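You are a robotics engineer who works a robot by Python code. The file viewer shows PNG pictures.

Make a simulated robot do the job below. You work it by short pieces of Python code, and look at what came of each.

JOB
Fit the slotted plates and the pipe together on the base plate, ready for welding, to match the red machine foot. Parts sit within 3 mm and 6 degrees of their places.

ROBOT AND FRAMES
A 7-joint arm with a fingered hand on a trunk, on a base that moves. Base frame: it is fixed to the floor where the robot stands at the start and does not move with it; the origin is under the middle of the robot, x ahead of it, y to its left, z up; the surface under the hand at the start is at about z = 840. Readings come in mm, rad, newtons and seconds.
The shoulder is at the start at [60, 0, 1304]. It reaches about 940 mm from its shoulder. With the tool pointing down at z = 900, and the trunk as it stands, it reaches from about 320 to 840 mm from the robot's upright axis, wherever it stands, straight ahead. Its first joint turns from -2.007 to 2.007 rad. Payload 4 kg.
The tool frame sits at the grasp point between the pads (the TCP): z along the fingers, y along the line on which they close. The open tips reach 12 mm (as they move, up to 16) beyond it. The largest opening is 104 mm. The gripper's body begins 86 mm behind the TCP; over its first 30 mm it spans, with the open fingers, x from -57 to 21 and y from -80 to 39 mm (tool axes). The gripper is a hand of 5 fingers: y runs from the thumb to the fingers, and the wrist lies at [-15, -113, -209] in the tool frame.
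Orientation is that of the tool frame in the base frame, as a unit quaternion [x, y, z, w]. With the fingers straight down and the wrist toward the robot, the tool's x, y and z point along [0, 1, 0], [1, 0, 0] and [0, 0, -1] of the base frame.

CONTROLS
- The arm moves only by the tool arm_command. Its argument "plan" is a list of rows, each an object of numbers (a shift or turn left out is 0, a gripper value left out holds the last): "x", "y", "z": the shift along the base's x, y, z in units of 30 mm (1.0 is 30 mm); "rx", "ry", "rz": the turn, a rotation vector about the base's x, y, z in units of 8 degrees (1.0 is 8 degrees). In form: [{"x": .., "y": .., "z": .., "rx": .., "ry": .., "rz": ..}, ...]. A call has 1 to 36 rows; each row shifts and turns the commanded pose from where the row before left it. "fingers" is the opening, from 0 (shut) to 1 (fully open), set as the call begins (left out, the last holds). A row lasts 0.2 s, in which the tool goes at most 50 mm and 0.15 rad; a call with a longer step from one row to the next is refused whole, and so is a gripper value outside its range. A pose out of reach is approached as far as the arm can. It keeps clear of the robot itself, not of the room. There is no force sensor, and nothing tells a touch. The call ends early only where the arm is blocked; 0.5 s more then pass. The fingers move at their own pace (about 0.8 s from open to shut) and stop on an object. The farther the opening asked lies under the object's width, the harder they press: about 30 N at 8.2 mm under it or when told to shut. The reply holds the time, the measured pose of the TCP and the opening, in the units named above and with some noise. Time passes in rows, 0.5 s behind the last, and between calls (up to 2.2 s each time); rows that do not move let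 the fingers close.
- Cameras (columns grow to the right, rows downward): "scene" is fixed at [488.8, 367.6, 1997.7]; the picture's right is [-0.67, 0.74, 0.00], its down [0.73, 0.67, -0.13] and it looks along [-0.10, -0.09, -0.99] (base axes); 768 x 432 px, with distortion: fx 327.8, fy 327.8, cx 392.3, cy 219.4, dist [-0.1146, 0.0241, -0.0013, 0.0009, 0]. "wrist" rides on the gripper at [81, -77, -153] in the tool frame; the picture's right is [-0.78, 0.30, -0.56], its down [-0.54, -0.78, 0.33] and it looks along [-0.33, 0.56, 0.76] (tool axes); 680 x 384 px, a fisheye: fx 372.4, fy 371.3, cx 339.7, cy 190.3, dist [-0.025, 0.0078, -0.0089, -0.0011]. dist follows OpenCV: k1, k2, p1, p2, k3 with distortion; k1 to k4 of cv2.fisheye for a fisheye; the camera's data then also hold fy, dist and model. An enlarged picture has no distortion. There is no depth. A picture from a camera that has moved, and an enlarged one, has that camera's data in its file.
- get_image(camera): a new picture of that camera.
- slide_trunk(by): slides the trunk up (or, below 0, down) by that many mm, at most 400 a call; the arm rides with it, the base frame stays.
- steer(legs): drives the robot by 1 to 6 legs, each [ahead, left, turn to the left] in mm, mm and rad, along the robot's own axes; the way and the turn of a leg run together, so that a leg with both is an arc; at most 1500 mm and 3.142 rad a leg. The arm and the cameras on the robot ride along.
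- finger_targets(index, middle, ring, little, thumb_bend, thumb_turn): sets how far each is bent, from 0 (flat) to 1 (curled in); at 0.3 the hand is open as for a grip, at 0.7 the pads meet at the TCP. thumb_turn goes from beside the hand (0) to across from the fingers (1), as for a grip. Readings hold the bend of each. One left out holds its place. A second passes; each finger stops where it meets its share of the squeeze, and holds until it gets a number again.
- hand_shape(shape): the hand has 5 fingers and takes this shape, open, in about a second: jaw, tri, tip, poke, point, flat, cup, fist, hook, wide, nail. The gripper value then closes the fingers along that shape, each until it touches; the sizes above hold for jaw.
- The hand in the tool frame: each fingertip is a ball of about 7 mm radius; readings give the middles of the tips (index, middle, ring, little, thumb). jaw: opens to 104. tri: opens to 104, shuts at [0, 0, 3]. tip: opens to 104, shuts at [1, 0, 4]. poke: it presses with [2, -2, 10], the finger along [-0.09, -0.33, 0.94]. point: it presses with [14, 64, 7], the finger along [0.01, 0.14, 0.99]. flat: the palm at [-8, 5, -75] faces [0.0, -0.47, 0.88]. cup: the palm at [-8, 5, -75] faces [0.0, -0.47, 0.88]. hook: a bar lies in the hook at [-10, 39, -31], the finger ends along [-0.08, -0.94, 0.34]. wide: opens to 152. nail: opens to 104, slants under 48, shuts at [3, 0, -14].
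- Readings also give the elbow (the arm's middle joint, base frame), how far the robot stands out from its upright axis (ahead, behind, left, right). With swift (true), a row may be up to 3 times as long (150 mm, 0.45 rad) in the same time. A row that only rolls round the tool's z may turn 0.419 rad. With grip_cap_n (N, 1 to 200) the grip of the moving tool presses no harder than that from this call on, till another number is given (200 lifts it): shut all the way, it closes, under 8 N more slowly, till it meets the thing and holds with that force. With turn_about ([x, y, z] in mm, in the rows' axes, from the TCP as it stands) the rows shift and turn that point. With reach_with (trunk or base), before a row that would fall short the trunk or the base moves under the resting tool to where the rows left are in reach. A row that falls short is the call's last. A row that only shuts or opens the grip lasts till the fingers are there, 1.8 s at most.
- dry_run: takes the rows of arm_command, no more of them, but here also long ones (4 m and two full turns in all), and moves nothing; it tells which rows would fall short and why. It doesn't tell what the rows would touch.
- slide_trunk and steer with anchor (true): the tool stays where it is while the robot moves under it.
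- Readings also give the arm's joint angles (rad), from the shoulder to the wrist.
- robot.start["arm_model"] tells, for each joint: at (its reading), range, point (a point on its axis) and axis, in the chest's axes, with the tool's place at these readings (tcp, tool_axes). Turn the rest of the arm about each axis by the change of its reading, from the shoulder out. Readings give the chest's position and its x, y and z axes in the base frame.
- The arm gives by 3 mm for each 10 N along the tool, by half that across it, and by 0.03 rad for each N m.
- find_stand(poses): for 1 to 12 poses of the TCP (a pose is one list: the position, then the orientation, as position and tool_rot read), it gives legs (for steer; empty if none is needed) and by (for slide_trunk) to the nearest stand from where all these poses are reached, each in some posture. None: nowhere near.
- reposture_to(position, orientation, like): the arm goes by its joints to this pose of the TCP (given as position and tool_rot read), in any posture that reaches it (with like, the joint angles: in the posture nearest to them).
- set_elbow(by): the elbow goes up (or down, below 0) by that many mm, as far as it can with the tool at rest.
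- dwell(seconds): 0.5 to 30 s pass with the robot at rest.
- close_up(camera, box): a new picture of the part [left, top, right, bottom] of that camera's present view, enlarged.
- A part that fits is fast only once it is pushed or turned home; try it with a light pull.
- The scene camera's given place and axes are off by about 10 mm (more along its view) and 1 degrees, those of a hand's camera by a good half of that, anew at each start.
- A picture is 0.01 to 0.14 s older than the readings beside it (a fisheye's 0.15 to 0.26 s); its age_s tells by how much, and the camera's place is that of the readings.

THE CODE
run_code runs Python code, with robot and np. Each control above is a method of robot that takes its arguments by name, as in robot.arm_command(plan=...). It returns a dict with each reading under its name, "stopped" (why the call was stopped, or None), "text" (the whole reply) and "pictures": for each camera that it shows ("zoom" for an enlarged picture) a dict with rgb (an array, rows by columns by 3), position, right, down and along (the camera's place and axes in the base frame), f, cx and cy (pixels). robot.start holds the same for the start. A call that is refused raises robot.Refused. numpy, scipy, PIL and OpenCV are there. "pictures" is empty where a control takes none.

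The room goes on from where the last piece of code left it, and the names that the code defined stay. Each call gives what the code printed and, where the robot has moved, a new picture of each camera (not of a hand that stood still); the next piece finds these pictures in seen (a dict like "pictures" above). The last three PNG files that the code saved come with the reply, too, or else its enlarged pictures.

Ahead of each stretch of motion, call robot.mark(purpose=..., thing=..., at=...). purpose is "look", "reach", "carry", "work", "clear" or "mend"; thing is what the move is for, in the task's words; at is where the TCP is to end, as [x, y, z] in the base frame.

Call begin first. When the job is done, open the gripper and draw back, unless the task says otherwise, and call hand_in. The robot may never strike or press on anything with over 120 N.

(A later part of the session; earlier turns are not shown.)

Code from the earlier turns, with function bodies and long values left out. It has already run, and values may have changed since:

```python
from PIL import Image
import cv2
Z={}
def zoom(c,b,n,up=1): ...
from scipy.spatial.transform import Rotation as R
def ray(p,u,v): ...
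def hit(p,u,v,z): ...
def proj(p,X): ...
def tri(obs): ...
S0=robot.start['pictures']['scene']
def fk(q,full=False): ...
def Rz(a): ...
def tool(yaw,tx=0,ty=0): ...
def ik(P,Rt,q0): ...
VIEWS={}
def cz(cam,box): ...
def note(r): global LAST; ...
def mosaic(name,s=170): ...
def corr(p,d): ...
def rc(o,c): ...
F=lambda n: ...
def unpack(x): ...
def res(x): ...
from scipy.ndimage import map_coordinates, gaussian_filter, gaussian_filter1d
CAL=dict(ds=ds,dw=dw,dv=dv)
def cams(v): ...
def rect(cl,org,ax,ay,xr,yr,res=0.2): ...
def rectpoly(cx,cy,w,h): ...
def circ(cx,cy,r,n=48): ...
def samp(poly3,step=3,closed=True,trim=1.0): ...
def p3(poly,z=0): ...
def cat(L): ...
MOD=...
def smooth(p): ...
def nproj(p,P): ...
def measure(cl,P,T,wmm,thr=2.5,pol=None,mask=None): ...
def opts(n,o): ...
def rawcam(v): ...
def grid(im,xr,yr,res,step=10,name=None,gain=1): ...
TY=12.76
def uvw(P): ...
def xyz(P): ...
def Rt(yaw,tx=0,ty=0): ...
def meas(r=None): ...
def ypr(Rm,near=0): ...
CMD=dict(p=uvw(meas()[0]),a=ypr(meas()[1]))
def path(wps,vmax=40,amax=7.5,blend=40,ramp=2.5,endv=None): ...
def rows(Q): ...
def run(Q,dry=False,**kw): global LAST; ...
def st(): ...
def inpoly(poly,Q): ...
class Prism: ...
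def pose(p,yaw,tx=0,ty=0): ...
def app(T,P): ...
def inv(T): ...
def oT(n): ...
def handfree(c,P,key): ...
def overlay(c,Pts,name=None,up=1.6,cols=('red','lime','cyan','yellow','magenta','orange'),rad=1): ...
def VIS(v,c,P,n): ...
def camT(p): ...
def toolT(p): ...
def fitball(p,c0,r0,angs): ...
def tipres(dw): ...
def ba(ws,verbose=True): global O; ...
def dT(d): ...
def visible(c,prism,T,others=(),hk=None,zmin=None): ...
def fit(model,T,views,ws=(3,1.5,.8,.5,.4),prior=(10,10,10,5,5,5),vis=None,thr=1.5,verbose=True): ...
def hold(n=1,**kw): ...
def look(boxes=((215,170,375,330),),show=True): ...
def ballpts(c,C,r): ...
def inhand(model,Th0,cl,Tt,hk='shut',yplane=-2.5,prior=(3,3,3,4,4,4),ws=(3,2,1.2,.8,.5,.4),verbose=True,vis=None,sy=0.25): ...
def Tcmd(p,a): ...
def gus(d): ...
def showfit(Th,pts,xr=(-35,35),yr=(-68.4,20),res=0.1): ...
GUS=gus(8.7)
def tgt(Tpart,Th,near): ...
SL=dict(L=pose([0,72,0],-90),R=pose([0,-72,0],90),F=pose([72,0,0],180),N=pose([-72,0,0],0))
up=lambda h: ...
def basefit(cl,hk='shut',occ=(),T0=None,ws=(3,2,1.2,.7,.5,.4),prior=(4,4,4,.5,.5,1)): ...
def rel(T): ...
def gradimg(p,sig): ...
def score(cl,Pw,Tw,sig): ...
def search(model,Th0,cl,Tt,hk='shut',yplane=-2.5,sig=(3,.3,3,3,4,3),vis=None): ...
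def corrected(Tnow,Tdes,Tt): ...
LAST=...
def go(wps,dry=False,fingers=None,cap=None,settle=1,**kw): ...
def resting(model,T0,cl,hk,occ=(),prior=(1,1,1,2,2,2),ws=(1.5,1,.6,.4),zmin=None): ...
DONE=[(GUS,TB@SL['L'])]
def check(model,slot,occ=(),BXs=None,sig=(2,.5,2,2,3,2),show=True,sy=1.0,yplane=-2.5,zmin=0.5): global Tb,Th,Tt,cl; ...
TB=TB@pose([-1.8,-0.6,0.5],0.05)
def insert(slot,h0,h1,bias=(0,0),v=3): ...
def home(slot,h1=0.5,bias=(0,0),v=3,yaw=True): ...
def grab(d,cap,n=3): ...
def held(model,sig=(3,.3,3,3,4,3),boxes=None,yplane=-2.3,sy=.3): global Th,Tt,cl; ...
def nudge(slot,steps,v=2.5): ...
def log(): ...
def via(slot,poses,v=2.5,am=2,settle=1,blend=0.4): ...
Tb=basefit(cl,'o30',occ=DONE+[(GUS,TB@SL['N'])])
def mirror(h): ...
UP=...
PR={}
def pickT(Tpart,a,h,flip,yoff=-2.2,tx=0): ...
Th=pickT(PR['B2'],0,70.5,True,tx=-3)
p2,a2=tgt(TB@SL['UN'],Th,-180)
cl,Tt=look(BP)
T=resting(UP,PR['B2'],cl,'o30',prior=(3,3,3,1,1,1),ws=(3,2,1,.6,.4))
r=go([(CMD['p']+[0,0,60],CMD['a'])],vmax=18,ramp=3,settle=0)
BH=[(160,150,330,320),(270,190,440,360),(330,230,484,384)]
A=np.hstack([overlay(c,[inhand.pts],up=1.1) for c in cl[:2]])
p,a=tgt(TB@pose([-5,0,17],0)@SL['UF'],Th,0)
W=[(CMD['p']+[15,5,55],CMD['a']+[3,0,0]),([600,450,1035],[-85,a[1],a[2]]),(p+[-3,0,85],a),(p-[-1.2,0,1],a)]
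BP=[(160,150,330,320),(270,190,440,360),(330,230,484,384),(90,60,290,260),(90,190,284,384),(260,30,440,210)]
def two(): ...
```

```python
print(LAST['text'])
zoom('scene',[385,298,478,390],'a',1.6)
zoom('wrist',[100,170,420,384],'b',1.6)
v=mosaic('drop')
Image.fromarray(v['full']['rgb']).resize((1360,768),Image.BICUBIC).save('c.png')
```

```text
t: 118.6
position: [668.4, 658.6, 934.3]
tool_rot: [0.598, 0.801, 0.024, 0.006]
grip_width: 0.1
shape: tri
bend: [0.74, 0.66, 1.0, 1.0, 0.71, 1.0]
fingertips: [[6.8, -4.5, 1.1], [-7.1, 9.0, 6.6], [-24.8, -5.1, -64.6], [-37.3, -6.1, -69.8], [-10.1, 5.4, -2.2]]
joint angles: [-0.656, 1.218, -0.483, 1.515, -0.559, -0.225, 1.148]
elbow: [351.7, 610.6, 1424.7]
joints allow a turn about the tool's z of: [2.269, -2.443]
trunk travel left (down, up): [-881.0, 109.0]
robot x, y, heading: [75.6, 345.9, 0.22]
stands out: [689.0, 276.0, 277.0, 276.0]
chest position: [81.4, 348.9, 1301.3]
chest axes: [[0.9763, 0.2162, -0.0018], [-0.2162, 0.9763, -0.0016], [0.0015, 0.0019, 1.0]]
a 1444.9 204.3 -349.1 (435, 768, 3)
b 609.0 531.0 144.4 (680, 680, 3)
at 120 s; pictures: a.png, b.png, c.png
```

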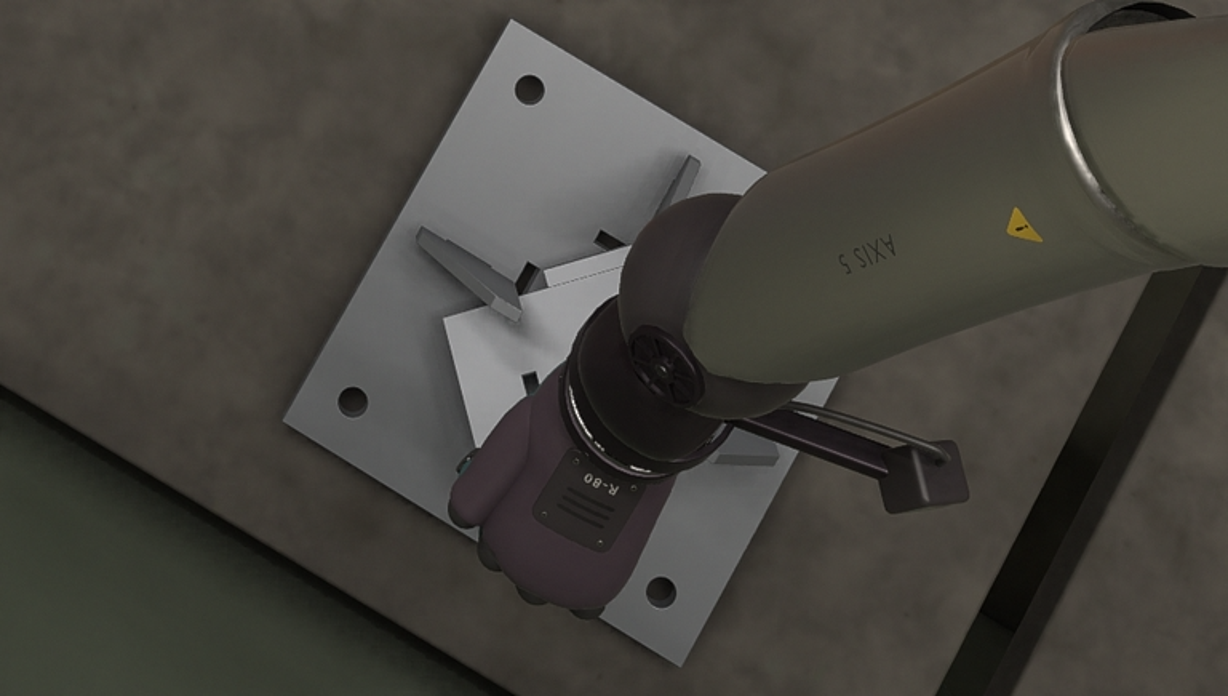

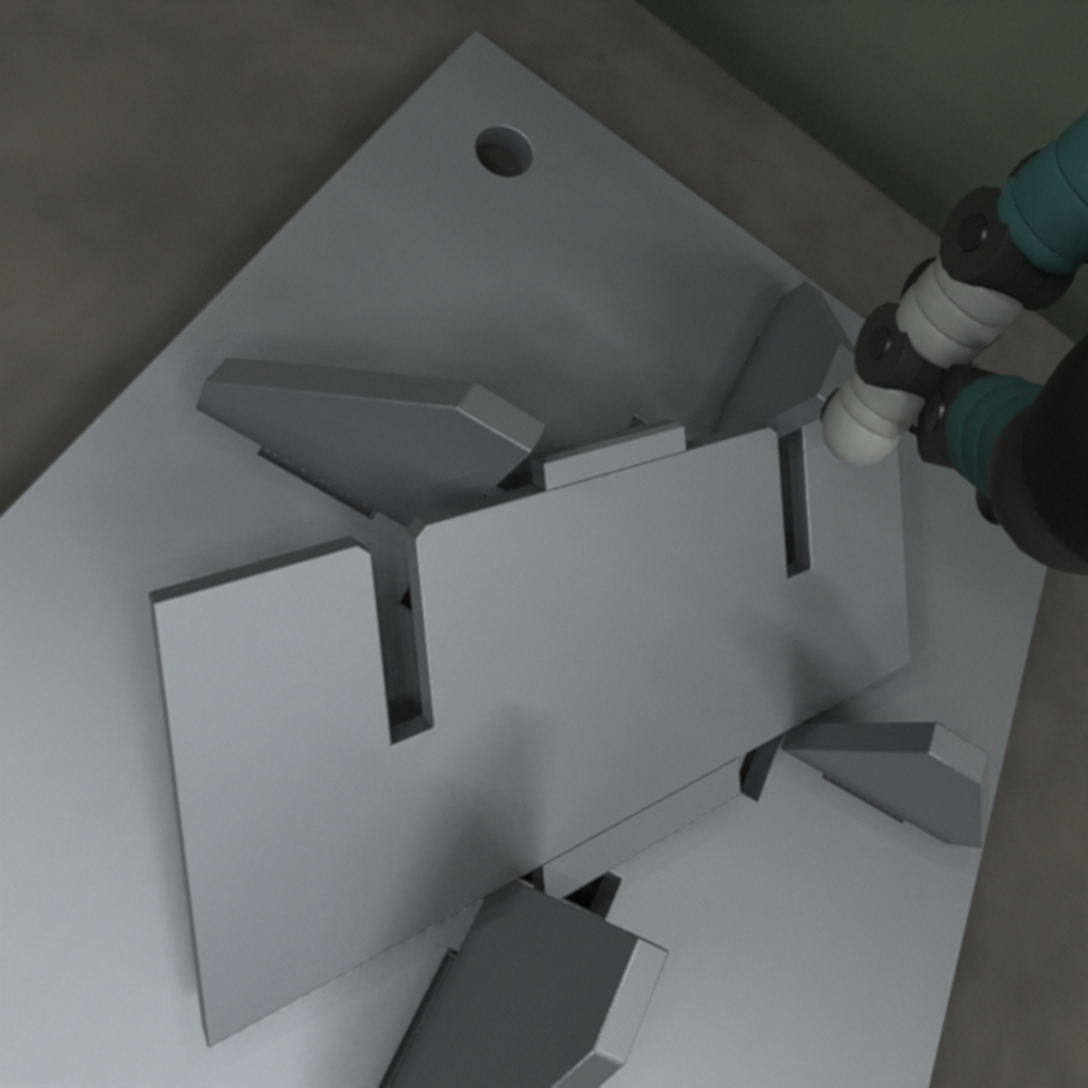

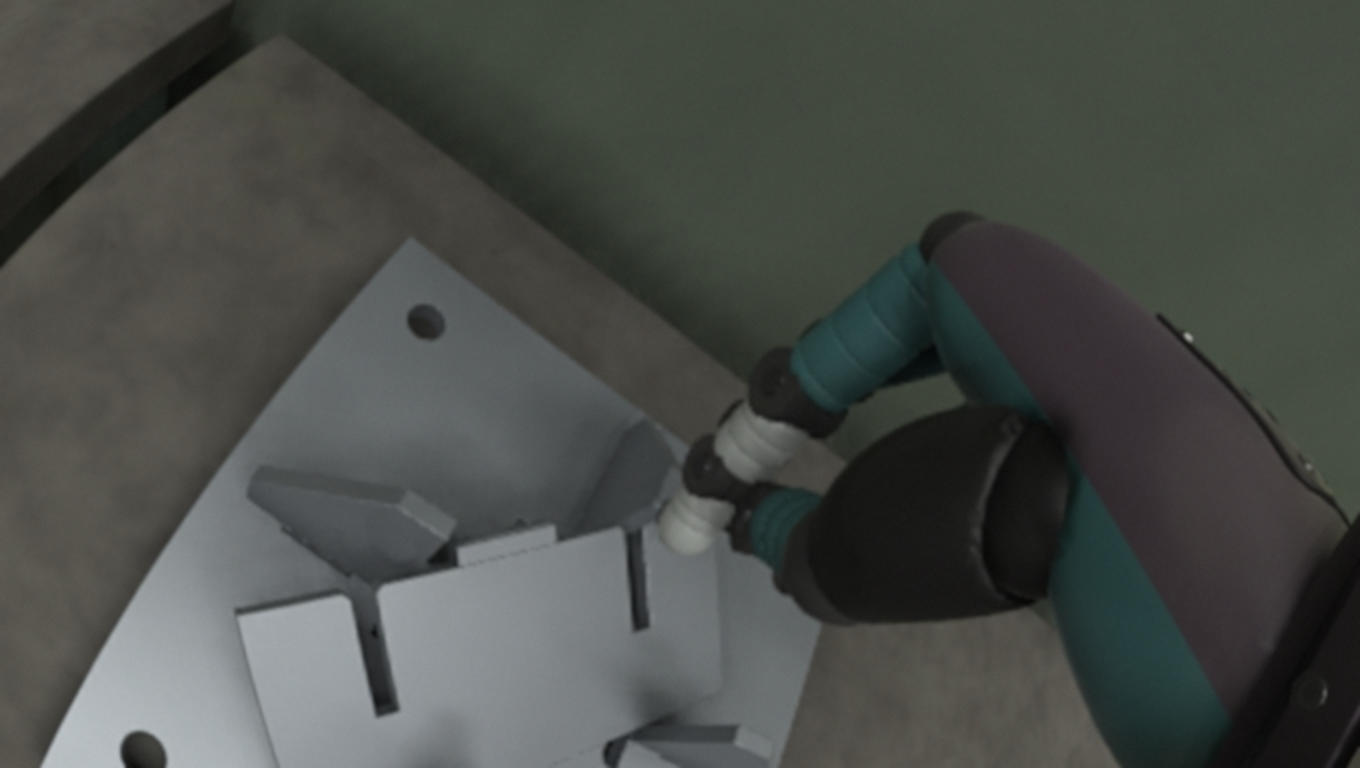

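```python
cd=[corr(p,CAL['dw']) for p in VIEWS['drop']['z']]; cb=corr(Z['b'],CAL['dw'])
def pnp(c,P3,uv):
    K=np.array([[c['f'],0,c['cx']],[0,c['f'],c['cy']],[0,0,1.]]); ok,rv,tv=cv2.solvePnP(np.array(P3,float),np.array(uv,float),K,None,flags=cv2.SOLVEPNP_SQPNP)
    T=np.eye(4);T[:3,:3]=R.from_rotvec(rv.ravel()).as_matrix();T[:3,3]=tv.ravel();T=camT(c)@T; print('pnp err',np.abs(proj(c,app(T,np.array(P3,float)))-uv).max()); return T
uv=np.array([(153,603),(208,1045),(910,664),(391,744),(433,726),(788,577),(810,569),(547,490),(686,449)])/1.6
P3=[(-75,-3,70),(-75,-3,0),(75,-3,0),(-45.5,-3,35),(-38.5,-3,35),(38.5,-3,35),(45.5,-3,35),(-15,-3,70),(15,-3,70)]
Tp=pnp(cb,P3,uv)
def occvis(occ):
    def vis(c,Pw):
        m=np.ones(len(Pw),bool)
        for pr,To in occ: m&=~pr.blocks(app(inv(To),c['position']),app(inv(To),Pw))
        return m
    return vis
Tp=fit(UP,Tp,[(cd,'shut')],ws=(1.5,1,.6,.4),vis=occvis(DONE))
Tb=basefit(cd,occ=DONE+[(UP,Tp)])
Trel=inv(Tb)@Tp; print(Trel); print('corners',app(Trel,np.array([(-75,0,70),(-75,0,0),(75,0,0),(75,0,70),(0,0,76),(0,0,-9.5)],float)))
sc=[corr(Z['a'],CAL['ds'])]
for k in 'LRFN':
    T=resting(GUS,Tb@SL[k],cd,'shut',occ=[(UP,Tp)],prior=(1.5,1.5,1.5,3,3,3)); print(k,rel(inv(Tb@SL[k])@T))
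overlay(cb,[app(Tp,UP.P[visible(cb,UP,Tp)])]+[app(Tb@SL[k],GUS.P[visible(cb,GUS,Tb@SL[k],zmin=Tb[2,3]-.5)]) for k in 'LRFN'],'a.png');
```

```text
pnp err 1.4383472653136096
 fit d [-0.06 -0.07  0.06 -0.03 -0.08  0.19] sd [0.05 0.1  0.06 0.1  0.04 0.07] n 269/317 med 0.06 in 0.86
 fit d [ 1.27 -0.12 -0.13 -0.02  0.01  0.11] sd [0.07 0.03 0.07 0.04 0.08 0.02] n 185/298 med 0.03 in 0.91
[[  0.73   0.26   0.64 -26.02]
 [ -0.69   0.32   0.65 -16.32]
 [ -0.03  -0.91   0.41   6.86]
 [  0.     0.     0.     1.  ]]
corners [[-35.83  80.86  38.24]
 [-80.4   35.27   9.34]
 [ 28.36 -67.92   4.38]
 [ 72.93 -22.34  33.29]
 [ 22.37  33.17  38.24]
 [-32.07 -22.51   2.93]]
 fit d [-0.73  1.23  0.22  2.22 -0.8  -0.26] sd [0.33 0.36 1.35 0.22 0.61 0.4 ] n 27/127 med 0.11 in 0.85
L [-0.73  1.23  0.22  2.22 -0.8  -0.26]
 fit d [-1.24  0.66 -0.59 -0.01  0.32 -1.69] sd [0.69 0.38 0.88 0.1  0.14 0.48] n 160/182 med 0.03 in 0.93
R [-1.24  0.66 -0.59 -0.01  0.32 -1.69]
 fit d [-0.46 -0.48 -0.04 -0.45 -0.08 -1.05] sd [0.72 0.48 0.99 0.36 0.18 0.4 ] n 96/108 med 0.07 in 0.85
F [-0.46 -0.48 -0.04 -0.45 -0.08 -1.05]
 fit d [-0.22 -0.73  0.25 -0.01  2.54 -0.66] sd [0.32 0.66 1.41 1.05 1.03 1.46] n 17/149 med 0.03 in 1.00
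N [-0.22 -0.73  0.25 -0.01  2.54 -0.66]
at 120 s; pictures: a.png
```

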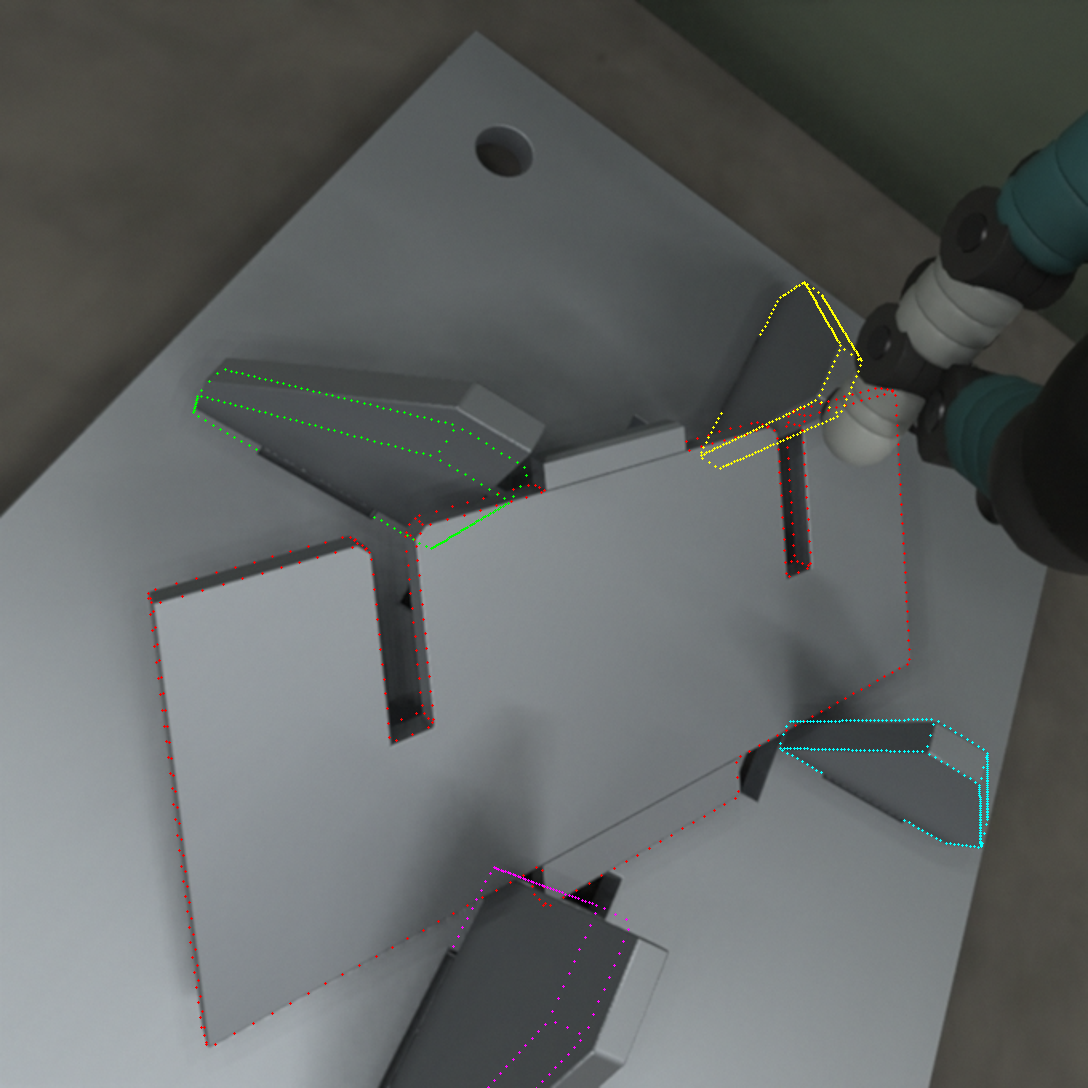

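```python
c=corr(VIEWS['w4']['z'][0],CAL['dw']); T4=toolT(VIEWS['w4']['z'][0])
pa=dict(c); pa.update(f=1147.9,cx=338.9,cy=131.7)
def toolpt(u,v,x):
    o=app(inv(T4),pa['position']); d=T4[:3,:3].T@ray(pa,u/1.7,v/1.7); return o+d*(x-o[0])/d[0]
print('DIP',toolpt(678,175,17),'PIP',toolpt(857,15,19),'thumb IP',toolpt(583,880,9),'DIP back',toolpt(705,117,16),'PIP back',toolpt(815,-10,18))
SLANT=Trel.copy()
for phi_m in (20,14,8):
    Th_=pickT(None,0,64+3.6,True,tx=-phi_m); T=TB@SLANT@inv(Th_); Th2=pickT(None,0,67.6,False,tx=-phi_m); T2=TB@SLANT@inv(Th2)
    for nm,T_ in (('flip',T),('noflip',T2)):
        print(phi_m,nm,'z axis',(inv(TB)@T_)[:3,2],'y',(inv(TB)@T_)[:3,1],'wrist',uvw(app(T_,np.array([-15,-113,-209.]))))
```

```text
DIP [17.   30.86 -9.07] PIP [ 19.    34.77 -34.97] thumb IP [  9.   -33.69 -16.61] DIP back [16.   39.14 -8.35] PIP back [ 18.    44.54 -24.92]
20 flip z axis [-0.51 -0.5  -0.7 ] y [ 0.46  0.52 -0.71] wrist [ 844.33  556.28 1108.9 ]
20 noflip z axis [-0.69 -0.72 -0.08] y [-0.03 -0.08  1.  ] wrist [917.78 688.98 788.01]
14 flip z axis [-0.55 -0.55 -0.62] y [ 0.41  0.47 -0.78] wrist [ 860.53  573.19 1099.88]
14 noflip z axis [-0.68 -0.71 -0.18] y [-0.1  -0.15  0.98] wrist [924.39 694.6  811.55]
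8 flip z axis [-0.59 -0.6  -0.54] y [ 0.35  0.41 -0.84] wrist [ 875.92  589.4  1088.47]
8 noflip z axis [-0.67 -0.69 -0.28] y [-0.17 -0.23  0.96] wrist [929.25 698.4  835.88]
at 120 s; pictures: none, as the robot has not moved
```

```python
def boundary(p,cols,vr):
    im=p['rgb'].astype(float).mean(2); out=[]
    for u in cols:
        g=gaussian_filter1d(im[vr[0]:vr[1],u],1.5,order=1); k=np.argmax(abs(g)); out.append((u,k+vr[0]))
    return out
ps=corr(S0,CAL['ds']); bs=[(u,v) for u in (20,100,200) for u,v in boundary(ps,[u],(int(160+u*.62),int(200+u*.75)))]
pw=corr(corr(VIEWS['w2']['full'],CAL['dw']),CAL['dv']['w2']); bw=boundary(pw,[520,560],(2,110))+boundary(pw,[600],(60,140))
print(bs,bw)
def line(c,b):
    o=uvw(c['position']); return [(o[[0,2]],uvw(ray(c,*q))[[0,2]]) for q in b]
for (o1,d1),(o2,d2) in zip(line(ps,bs),line(pw,bw)):
    t=np.linalg.solve(np.c_[d1,-d2],o2-o1); print(o1+t[0]*d1)
```

```text
[(20, np.int64(181)), (100, np.int64(239)), (200, np.int64(310))] [(520, np.int64(21)), (560, np.int64(71)), (600, np.int64(131))]
[ 944.95 1148.49]
[ 945.8  1148.55]
[ 947.74 1147.59]
at 120 s; pictures: none, as the robot has not moved
```

```python
Th=pickT(None,0,67.6,True,tx=-14); TG=TB@SLANT@inv(Th); pg,ag=uvw(TG[:3,3]),ypr(TG[:3,:3],45); print(pg,ag,np.abs(Rt(*ag)-TG[:3,:3]).max())
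def ypr(Rm,near=0):
    # exact: Rm = Rz(TY+yaw) R0 exp([tx,ty,0])
    z=Rm[:,2]; ax=np.cross([0,0,-1.],z); s_=np.linalg.norm(ax); ang=np.arctan2(s_,-z[2]); rv=ax/s_*ang if s_>1e-9 else np.zeros(3)
    Ry=R.from_rotvec(-rv).as_matrix()@Rm; yaw=np.degrees(np.arctan2(Ry[1,1],Ry[0,1]))-TY; yaw=(yaw-near+180)%360-180+near
    t=np.degrees(Ry.T@rv); return np.array([yaw,t[0],t[1]])
ag=ypr(TG[:3,:3],45); print(ag,np.abs(Rt(*ag)-TG[:3,:3]).max())
robot.mark(purpose='mend',thing='slotted plate',at=TG[:3,3].tolist())
def resync():
    p,m=meas(); CMD['p']=uvw(p); CMD['a']=ypr(m,CMD['a'][0])
r=note(robot.steer(legs=[[55,0,0]],anchor=True)); resync(); print(r['robot x, y, heading'],r['joint angles'])
zp=uvw((TB@SLANT)[:3,2]); pre=pg+zp*28+[0,0,10]
W=[(pre+[3,-8,48],ag*[.8,.8,.8]),(pre,ag)]
go(W,dry=True,blend=20,vmax=20,amax=6)
go(W+[(pg,ag)],dry=True,blend=20,vmax=20,amax=6)
```

```text
[779.1  522.01 882.11] [46.51 51.54  2.84] 0.010050596227347885
[46.41 51.57  2.17] 3.3306690738754696e-16
t 122.8 pos [668.0, 657.5, 933.5] q [0.598, 0.801, 0.024, 0.006] grip 0.1 stopped None
[137.2, 357.5, 0.217] [-0.808, 1.204, -0.579, 1.709, -0.414, -0.344, 1.115]
15 every row is in reach
fingertips at the last pose, as now bent (base frame): [[653.0, 702.0, 910.0], [665.0, 700.0, 892.0], [706.0, 730.0, 948.0], [718.0, 726.0, 951.0], [666.0, 704.0, 900.0]]
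17 every row is in reach
fingertips at the last pose, as now bent (base frame): [[639.0, 681.0, 889.0], [651.0, 678.0, 870.0], [692.0, 708.0, 926.0], [704.0, 705.0, 930.0], [652.0, 683.0, 879.0]]
at 123 s; pictures: scene, wrist
```

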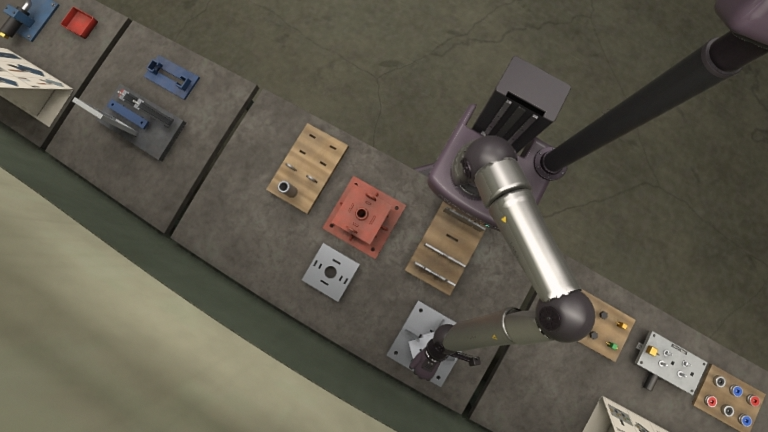

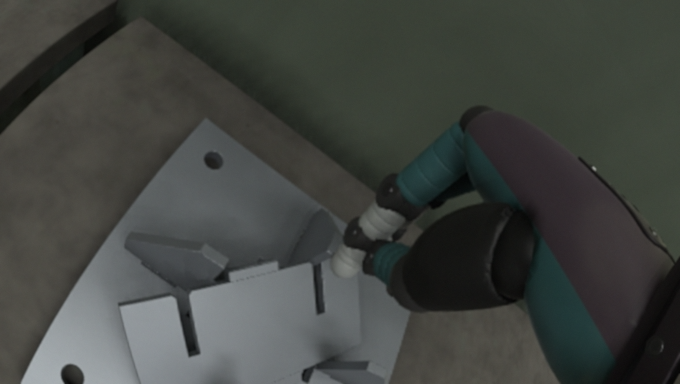

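```python
go(W,fingers=0.27,blend=20,vmax=20,amax=6); print(LAST['fingertips'],LAST['elbow'])
cl,Tt=look(BP)
Tb=basefit(cl,'o30',occ=DONE+[(UP,TB@SLANT)],ws=(4,3,2,1.2,.7,.5)); pb=app(Tb,MOD['base'][0])[fit.last[0][1]]
Tp=fit(UP,Tb@SLANT,[(cl,'o30')],ws=(2,1.5,1,.6,.4),prior=(2,2,2,1,1,1),vis=occvis(DONE)); pp=app(Tp,UP.P)[fit.last[0][1]]
print('plate vs wanted in hand',rel(inv(Th)@inv(Tt)@Tp))
Image.fromarray(np.hstack([overlay(c,[pp,pb],up=1.1) for c in cl[:2]])).save('a.png')
```

```text
t 126.2 cmd [797.24 539.93 903.67] [46.41 51.57  2.17] meas-cmd [1.29 1.16 0.73] [-0.05 -0.24 -0.13] grip 27.6 q [-0.304, 1.688, 0.674, 0.372, -0.77, 1.419, -0.243] chest z 1300.2
[[7.1, 20.7, 4.0], [-7.6, 20.9, 4.4], [-24.6, -6.6, -55.2], [-35.4, -8.3, -61.9], [0.2, -22.5, 3.1]] [493.0, 544.8, 1260.9]
tool [798.21 540.71 903.24] [46.42 51.34  1.91] -cmd [ 0.96  0.78 -0.43]
 fit d [-1.07 -1.17 -0.99 -0.16  0.05  0.11] sd [0.05 0.04 0.08 0.03 0.03 0.02] n 241/257 med 0.03 in 0.91
 fit d [-0.01  0.02  0.25 -0.15 -0.19 -0.1 ] sd [0.06 0.1  0.2  0.08 0.06 0.05] n 221/228 med 0.06 in 0.94
plate vs wanted in hand [ -0.11   7.99 -34.67  -0.54  -0.12   0.03]
at 126 s; pictures: scene, wrist, a.png
```

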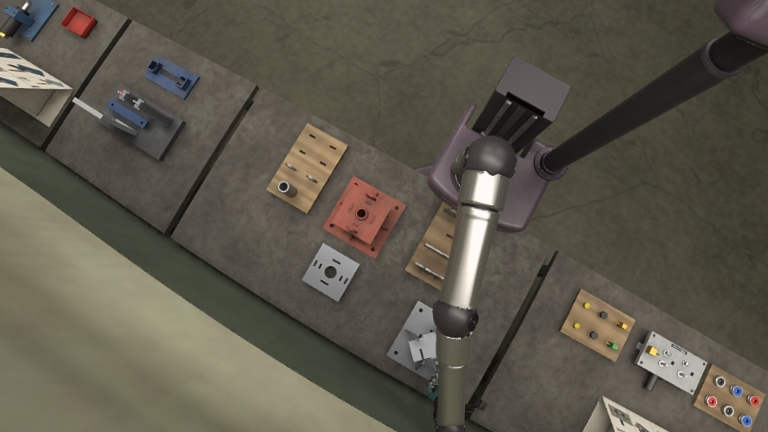

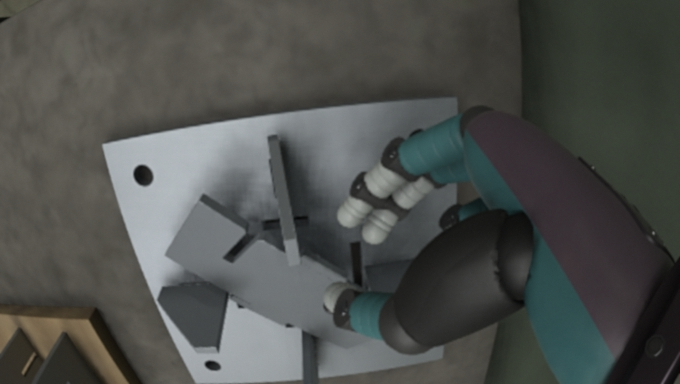

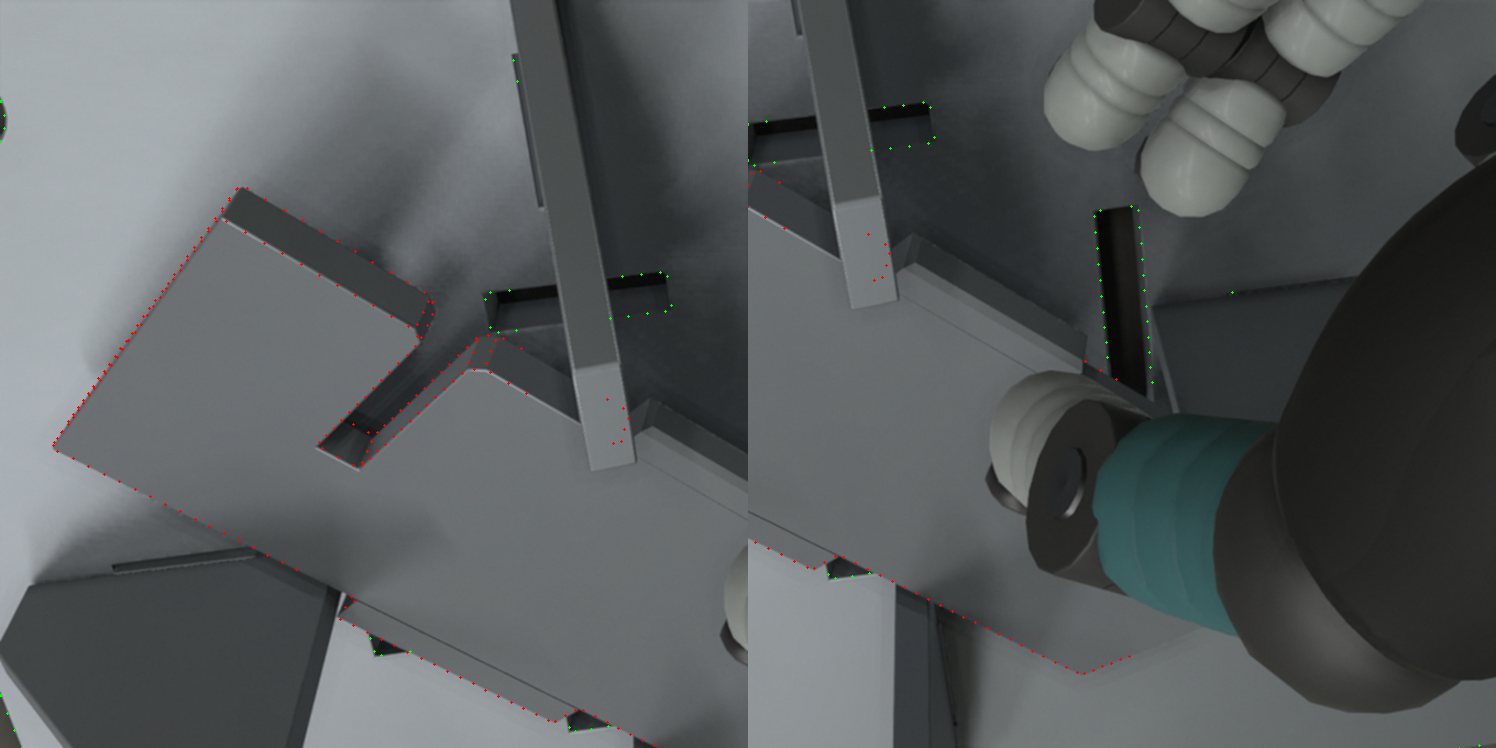

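```python
D=Tp@inv(Th)@inv(Tt); pg2=CMD['p']+uvw((D@Tt)[:3,3]-Tt[:3,3]); ag2=ypr(D[:3,:3]@Rt(*CMD['a']),45); print(pg2,ag2)
go([(pg2+zp*24,ag2),(pg2,ag2)],blend=6,vmax=8,ramp=1.5,settle=0)
r=hold(1,fingers=0.015,grip_cap_n=14); print(r['fingertips'],r['bend'])
held(UP,boxes=BP,sig=(1.5,1,1.5,2,1.5,1.5),sy=3)
Tb=basefit(cl,occ=DONE+[(UP,Tt@Th)]); print(inv(Tb)@Tt@Th); two()
```

```text
[777.06 520.6  881.39] [46.53 52.11  2.16]
t 127.8 cmd [777.06 520.6  881.39] [46.53 52.11  2.16] meas-cmd [ 0.12 -0.41  2.01] [ 0.01 -0.13 -0.07] grip 27.6 q [-0.227, 1.642, 0.646, 0.583, -0.782, 1.309, -0.18] chest z 1300.2
t 129.7 cmd [777.06 520.6  881.39] [46.53 52.11  2.16] meas-cmd [-1.3   0.12  1.61] [-0.02 -0.06  0.03] grip 1.5 q [-0.227, 1.644, 0.646, 0.583, -0.78, 1.311, -0.18] chest z 1300.2
[[8.6, 5.6, 3.7], [-8.6, 5.7, 3.4], [-24.9, -6.7, -61.9], [-35.8, -8.8, -67.3], [0.0, -10.4, 2.9]] [0.7, 0.7, 0.99, 1.0, 0.69, 1.0]
tool [776.39 519.42 883.19] [46.42 52.02  2.03] -cmd [-0.67 -1.18  1.8 ]
 search [-0.18  1.41  1.73  0.43 -0.11 -0.5 ] score 0.91
 inhand d [-0.18 -0.29  0.29 -0.16  0.1   0.04] sd [0.04 0.08 0.14 0.06 0.05 0.04] n 232/251 med 0.07 in 0.97 origin [  0.24 -15.73  64.1 ] plane [ 0.26 -1.31 61.96]
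 fit d [-1.47 -1.17  0.96 -0.16 -0.1   0.02] sd [0.05 0.03 0.07 0.04 0.03 0.02] n 243/291 med 0.03 in 0.93
[[  0.72   0.27   0.64 -25.74]
 [ -0.69   0.31   0.65 -16.1 ]
 [ -0.03  -0.91   0.41   6.92]
 [  0.     0.     0.     1.  ]]
at 130 s; pictures: scene, wrist, a.png
```

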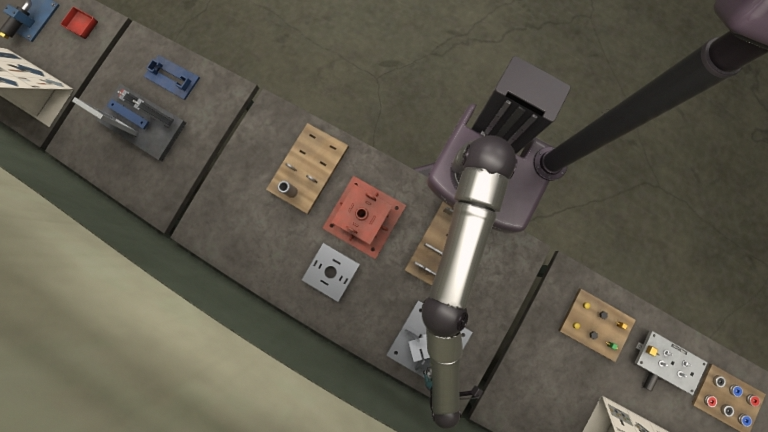

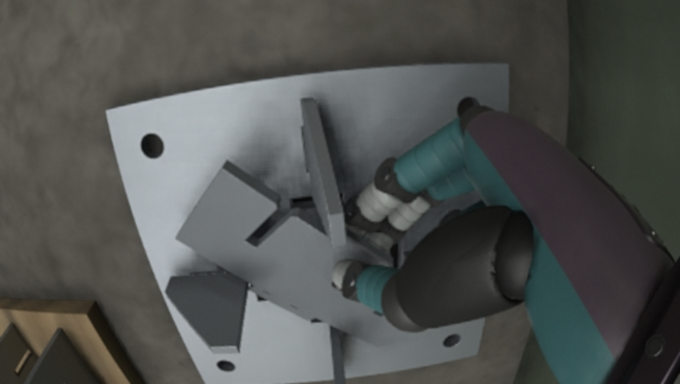

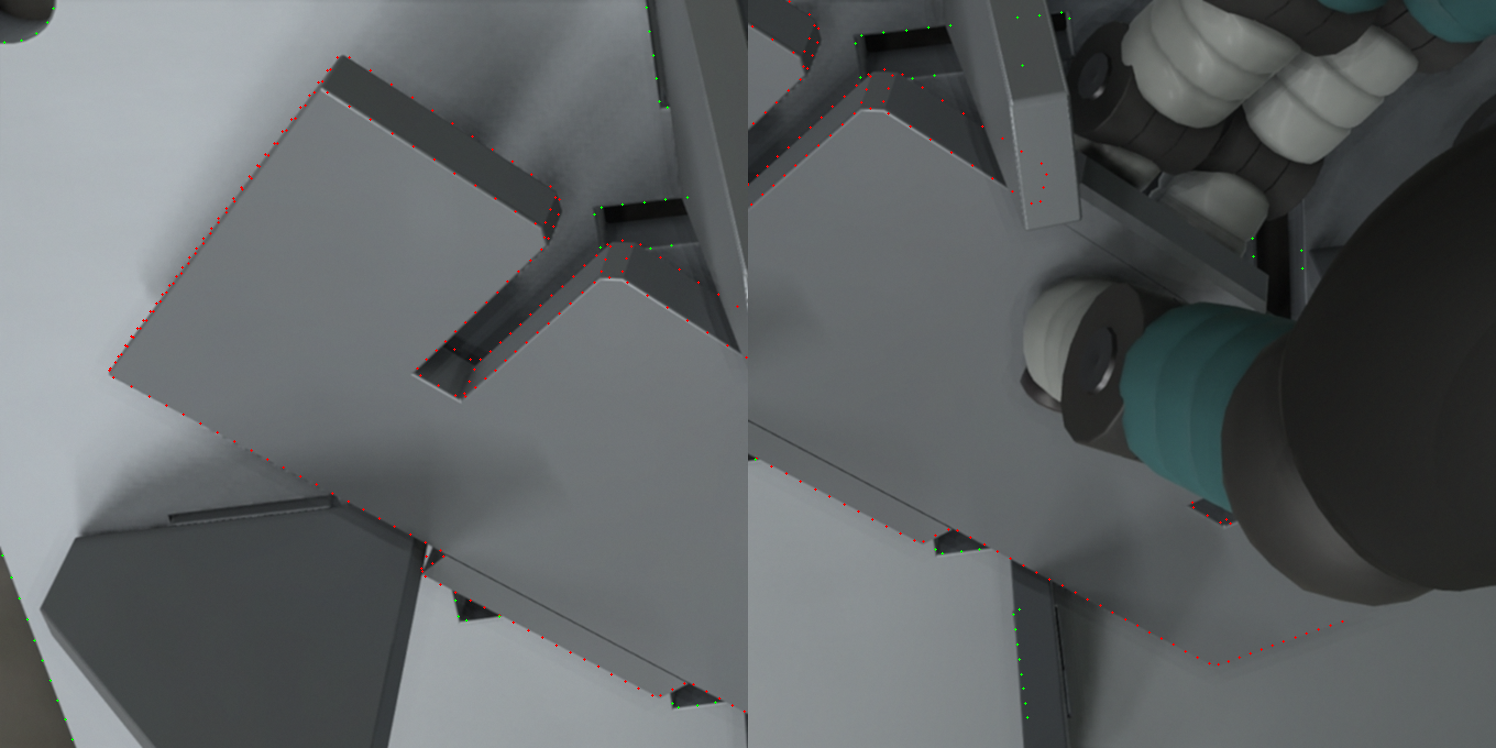

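```python
CP=np.array([0,-2.2,3.6]); dg=uvw(TB[:3,:3]@np.array([0.70,0.714,0]))
C0=CMD['p']+uvw(Rt(*CMD['a'])@CP); A0=CMD['a'].copy()
def arc(dh,back,tilt,ty=None):
    a=np.array([A0[0],tilt,A0[2]*tilt/A0[1] if ty is None else ty]); return (C0+[0,0,dh]-dg*back-uvw(Rt(*a)@CP),a)
go([arc(7,1.5,49),arc(14,4,45),arc(21,7,40)],vmax=4,amax=2.5,blend=2,ramp=1.5); print(LAST['fingertips'])
Th=Th@pose([0,0,62],0)@pose([0,0,0],0,-10,0)@pose([0,0,-62],0)
held(UP,boxes=BP,sig=(2,1,2,7,2,2),sy=3)
Tb=basefit(cl,occ=DONE+[(UP,Tt@Th)]); print(inv(Tb)@Tt@Th); two()
```

```text
t 131.7 cmd [771.94 515.55 903.26] [46.53 40.    1.65] meas-cmd [ 0.   -0.43  1.14] [0.09 0.05 0.24] grip 1.5 q [-0.056, 1.431, 0.67, 1.026, -0.836, 0.99, -0.054] chest z 1297.2
[[8.2, 6.6, 3.9], [-8.6, 5.7, 3.4], [-24.8, -4.8, -65.9], [-37.0, -6.3, -70.7], [0.4, -9.1, 3.4]]
tool [771.63 514.37 903.6 ] [46.63 40.08  1.77] -cmd [-0.31 -1.18  0.34]
 search [-0.26  0.44  0.58 19.88 -0.75 -1.28] score 0.85
 inhand d [ 0.14  0.38 -1.05 -0.34  0.08  0.12] sd [0.03 0.06 0.15 0.05 0.04 0.04] n 222/242 med 0.04 in 0.96 origin [-0.77 -5.51 65.91] plane [ 0.3  -1.35 62.38]
 fit d [-1.29 -1.46 -0.02 -0.09  0.   -0.03] sd [0.04 0.03 0.07 0.04 0.04 0.02] n 270/310 med 0.05 in 0.92
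[[  0.73   0.49   0.48 -20.62]
 [ -0.69   0.52   0.51 -11.72]
 [  0.    -0.7    0.72   8.42]
 [  0.     0.     0.     1.  ]]
at 132 s; pictures: scene, wrist, a.png
```

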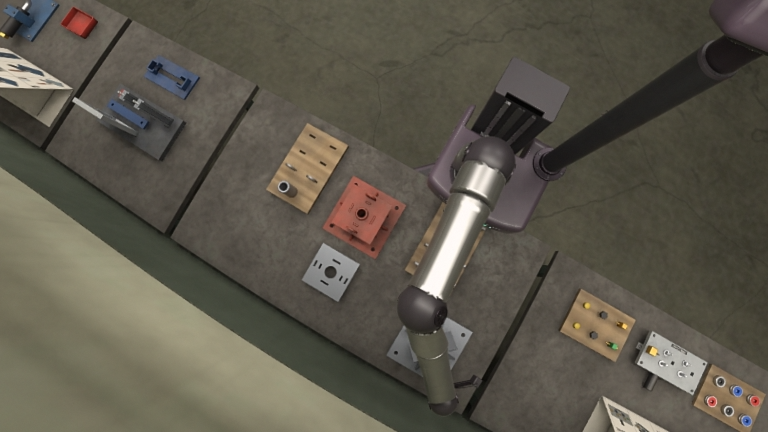

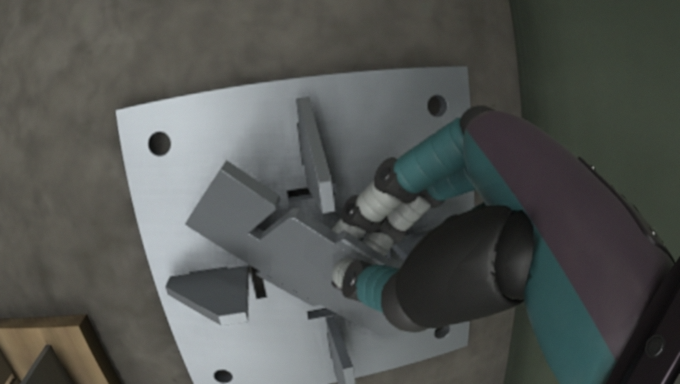

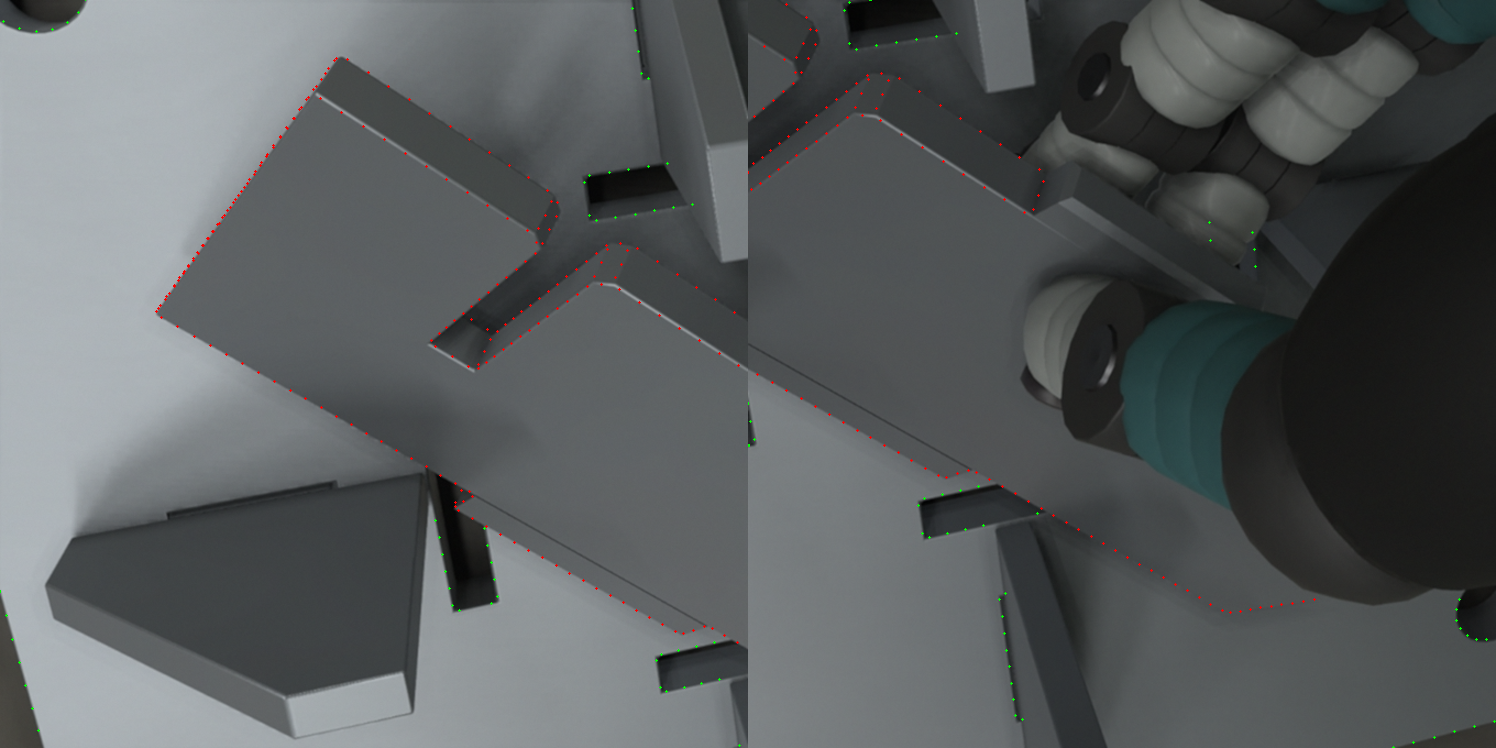

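```python
go([arc(31,10,27),arc(38,13,13),arc(43,16,-2.5,0),arc(110,16,-2.5,0)],vmax=9,amax=3.5,blend=3,ramp=2); print(LAST['fingertips'])
held(UP,boxes=BP,sig=(2,1,2,4,2,3),sy=3)
Tb=basefit(cl,occ=DONE+[(UP,Tt@Th)]); print(inv(Tb)@Tt@Th); two()
def gussets(cl,occ,hk='shut',keys='LRFN'):
    out={}
    for k in keys:
        T=resting(GUS,Tb@SL[k],cl,hk,occ=occ,prior=(1,1,.5,3,1,3)); out[k]=rel(inv(Tb@SL[k])@T); print(k,out[k])
    return out
```

```text
t 136.4 cmd [764.13 507.87 994.61] [46.53 -2.5   0.  ] meas-cmd [0.9  1.64 2.09] [ 0.08 -0.06 -0.25] grip 0.1 q [0.063, 0.939, 0.347, 1.784, -1.105, -0.192, 0.394] chest z 1297.4
[[7.9, 6.6, 3.5], [-8.6, 5.7, 3.4], [-24.9, -4.2, -64.9], [-37.0, -6.3, -70.7], [-1.4, -10.2, 2.7]]
tool [765.62 508.55 995.79] [46.53 -2.65 -0.27] -cmd [1.49 0.68 1.19]
 search [ 0.41  0.58 -0.7   2.1  -0.5   2.9 ] score 0.93
 inhand d [-0.19  0.21 -0.7  -0.05  0.3   0.03] sd [0.04 0.05 0.15 0.05 0.05 0.03] n 217/239 med 0.05 in 0.93 origin [-1.53 -3.89 67.37] plane [-0.27 -0.81 63.81]
 fit d [ 0.15  0.59  1.01 -0.1  -0.06 -0.07] sd [0.03 0.03 0.08 0.05 0.05 0.02] n 334/430 med 0.05 in 0.95
[[ 0.76  0.65 -0.02  5.15]
 [-0.65  0.76  0.01 12.15]
 [ 0.02  0.01  1.   79.01]
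 [ 0.    0.    0.    1.  ]]
at 136 s; pictures: scene, wrist, a.png
```

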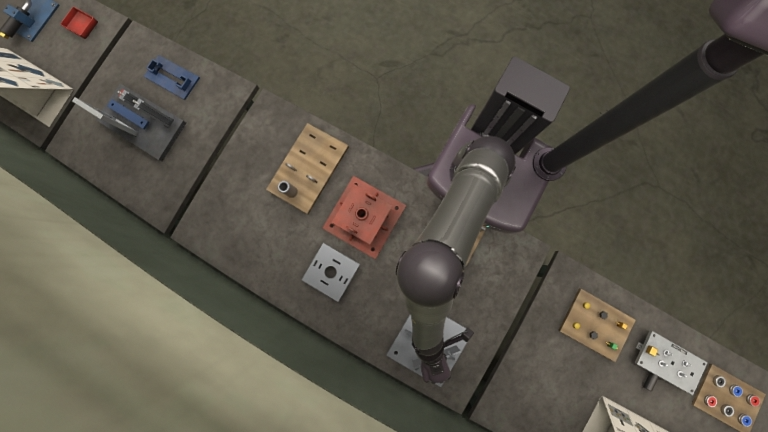

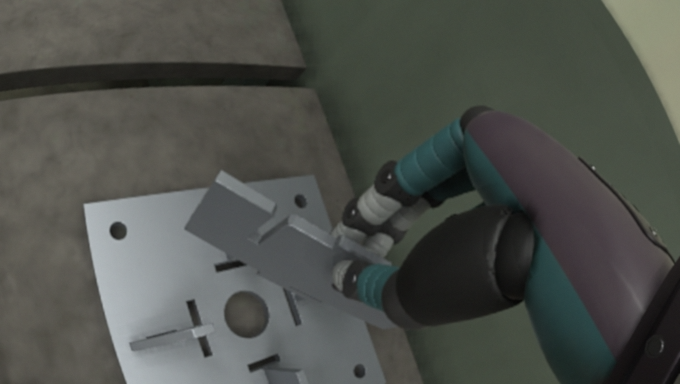

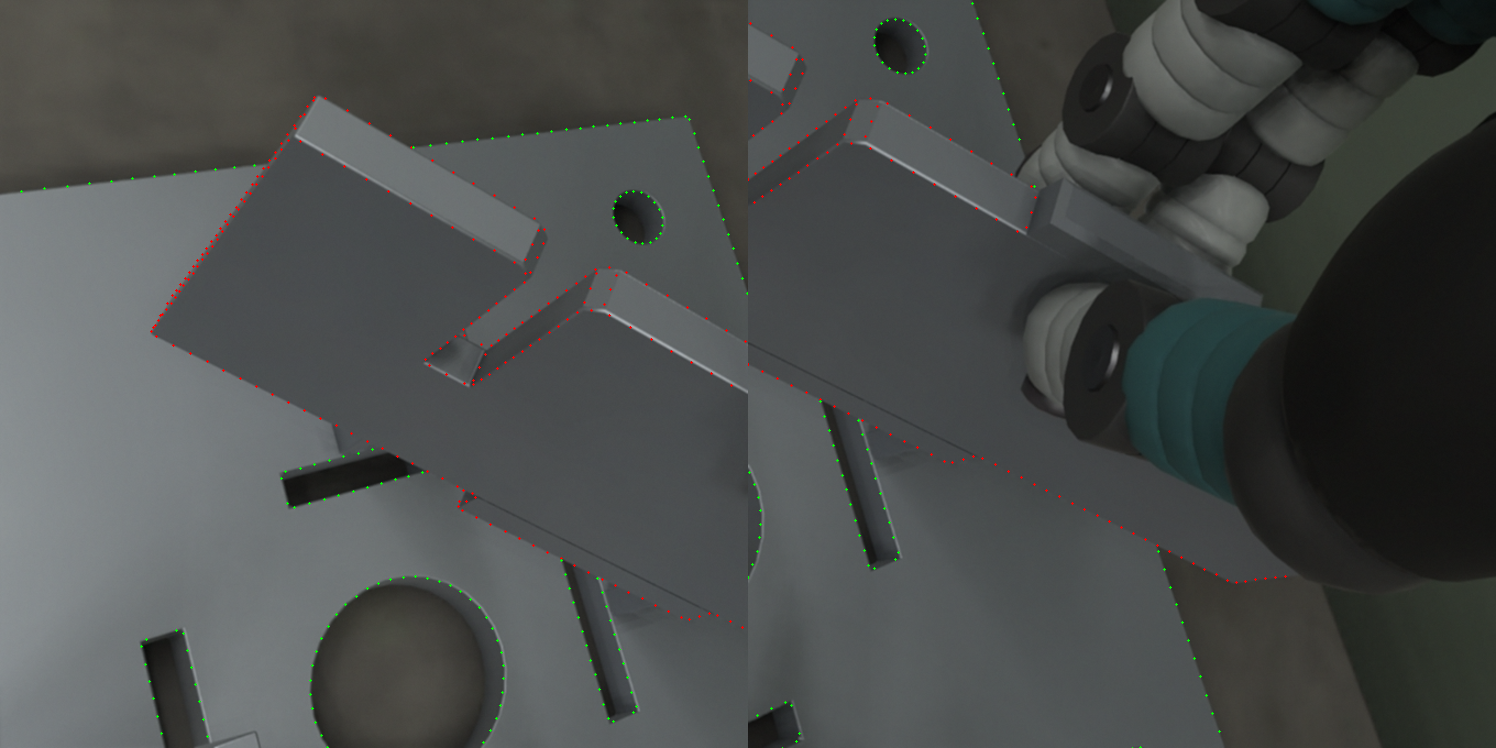

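```python
robot.mark(purpose='carry',thing='slotted plate',at=xyz([803,494,916]).tolist())
p,a=corrected(Tt@Th,Tb@pose([-5,0,72],0)@SL['UF'],Tt); print(p,a)
go([(p,a)],vmax=15,amax=6,ramp=2.5)
e=check(UP,SL['UF'],DONE,BXs=BP,sy=3,sig=(2,.8,2,2,2,3),show=False); log(); two()
gussets(cl,[(UP,Tt@Th)]);
```

```text
[797.85 493.5  987.67] [-2.61 -2.07  1.33]
t 139.1 cmd [797.85 493.5  987.67] [-2.61 -2.07  1.33] meas-cmd [-0.34  0.55  2.23] [ 0.15 -0.07 -0.14] grip 0.1 q [-0.703, 0.981, -0.415, 1.758, 0.087, -0.154, 0.525] chest z 1297.5
tool [799.05 493.18 988.12] [-2.55 -2.13  1.04] -cmd [ 1.19 -0.32  0.45]
 search [-0.2   0.74  0.33  0.62 -0.46 -0.12] score 0.96
 inhand d [ 0.07  0.14 -0.34  0.02  0.   -0.07] sd [0.04 0.05 0.16 0.05 0.05 0.03] n 232/239 med 0.06 in 0.89 origin [-1.9  -3.3  67.39] plane [-0.15 -0.86 63.81]
 fit d [ 0.89  0.55  0.09 -0.   -0.02 -0.47] sd [0.03 0.03 0.11 0.06 0.11 0.03] n 256/403 med 0.05 in 0.96
part in slot frame [ 1.01 -5.6  72.22  0.6  -0.56  0.27] tips [[7.9, 6.6, 3.5], [-8.6, 5.7, 3.4], [-1.4, -10.2, 2.7]]
true-cmd (base axes) [ 0.36 -0.55  0.35 -0.29 -0.04  0.53]
 fit d [-0.48  0.39 -0.27 -0.47  0.06 -0.38] sd [0.17 0.23 0.48 0.36 0.24 0.29] n 123/147 med 0.17 in 0.56
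L [-0.48  0.39 -0.27 -0.47  0.06 -0.38]
 fit d [-0.41  0.14  0.04  0.13  0.1   0.19] sd [0.28 0.09 0.43 0.13 0.16 0.12] n 101/205 med 0.03 in 0.93
R [-0.41  0.14  0.04  0.13  0.1   0.19]
 fit d [-0.98 -1.3  -0.05 -0.02 -0.06  2.95] sd [0.29 0.37 0.49 1.01 0.94 1.  ] n 39/42 med 0.04 in 0.92
F [-0.98 -1.3  -0.05 -0.02 -0.06  2.95]
 fit d [ 0.74  0.06 -0.03 -0.05 -0.86 -1.41] sd [0.08 0.28 0.49 0.16 0.11 0.66] n 96/196 med 0.16 in 0.67
N [ 0.74  0.06 -0.03 -0.05 -0.86 -1.41]
at 139 s; pictures: scene, wrist, a.png
```

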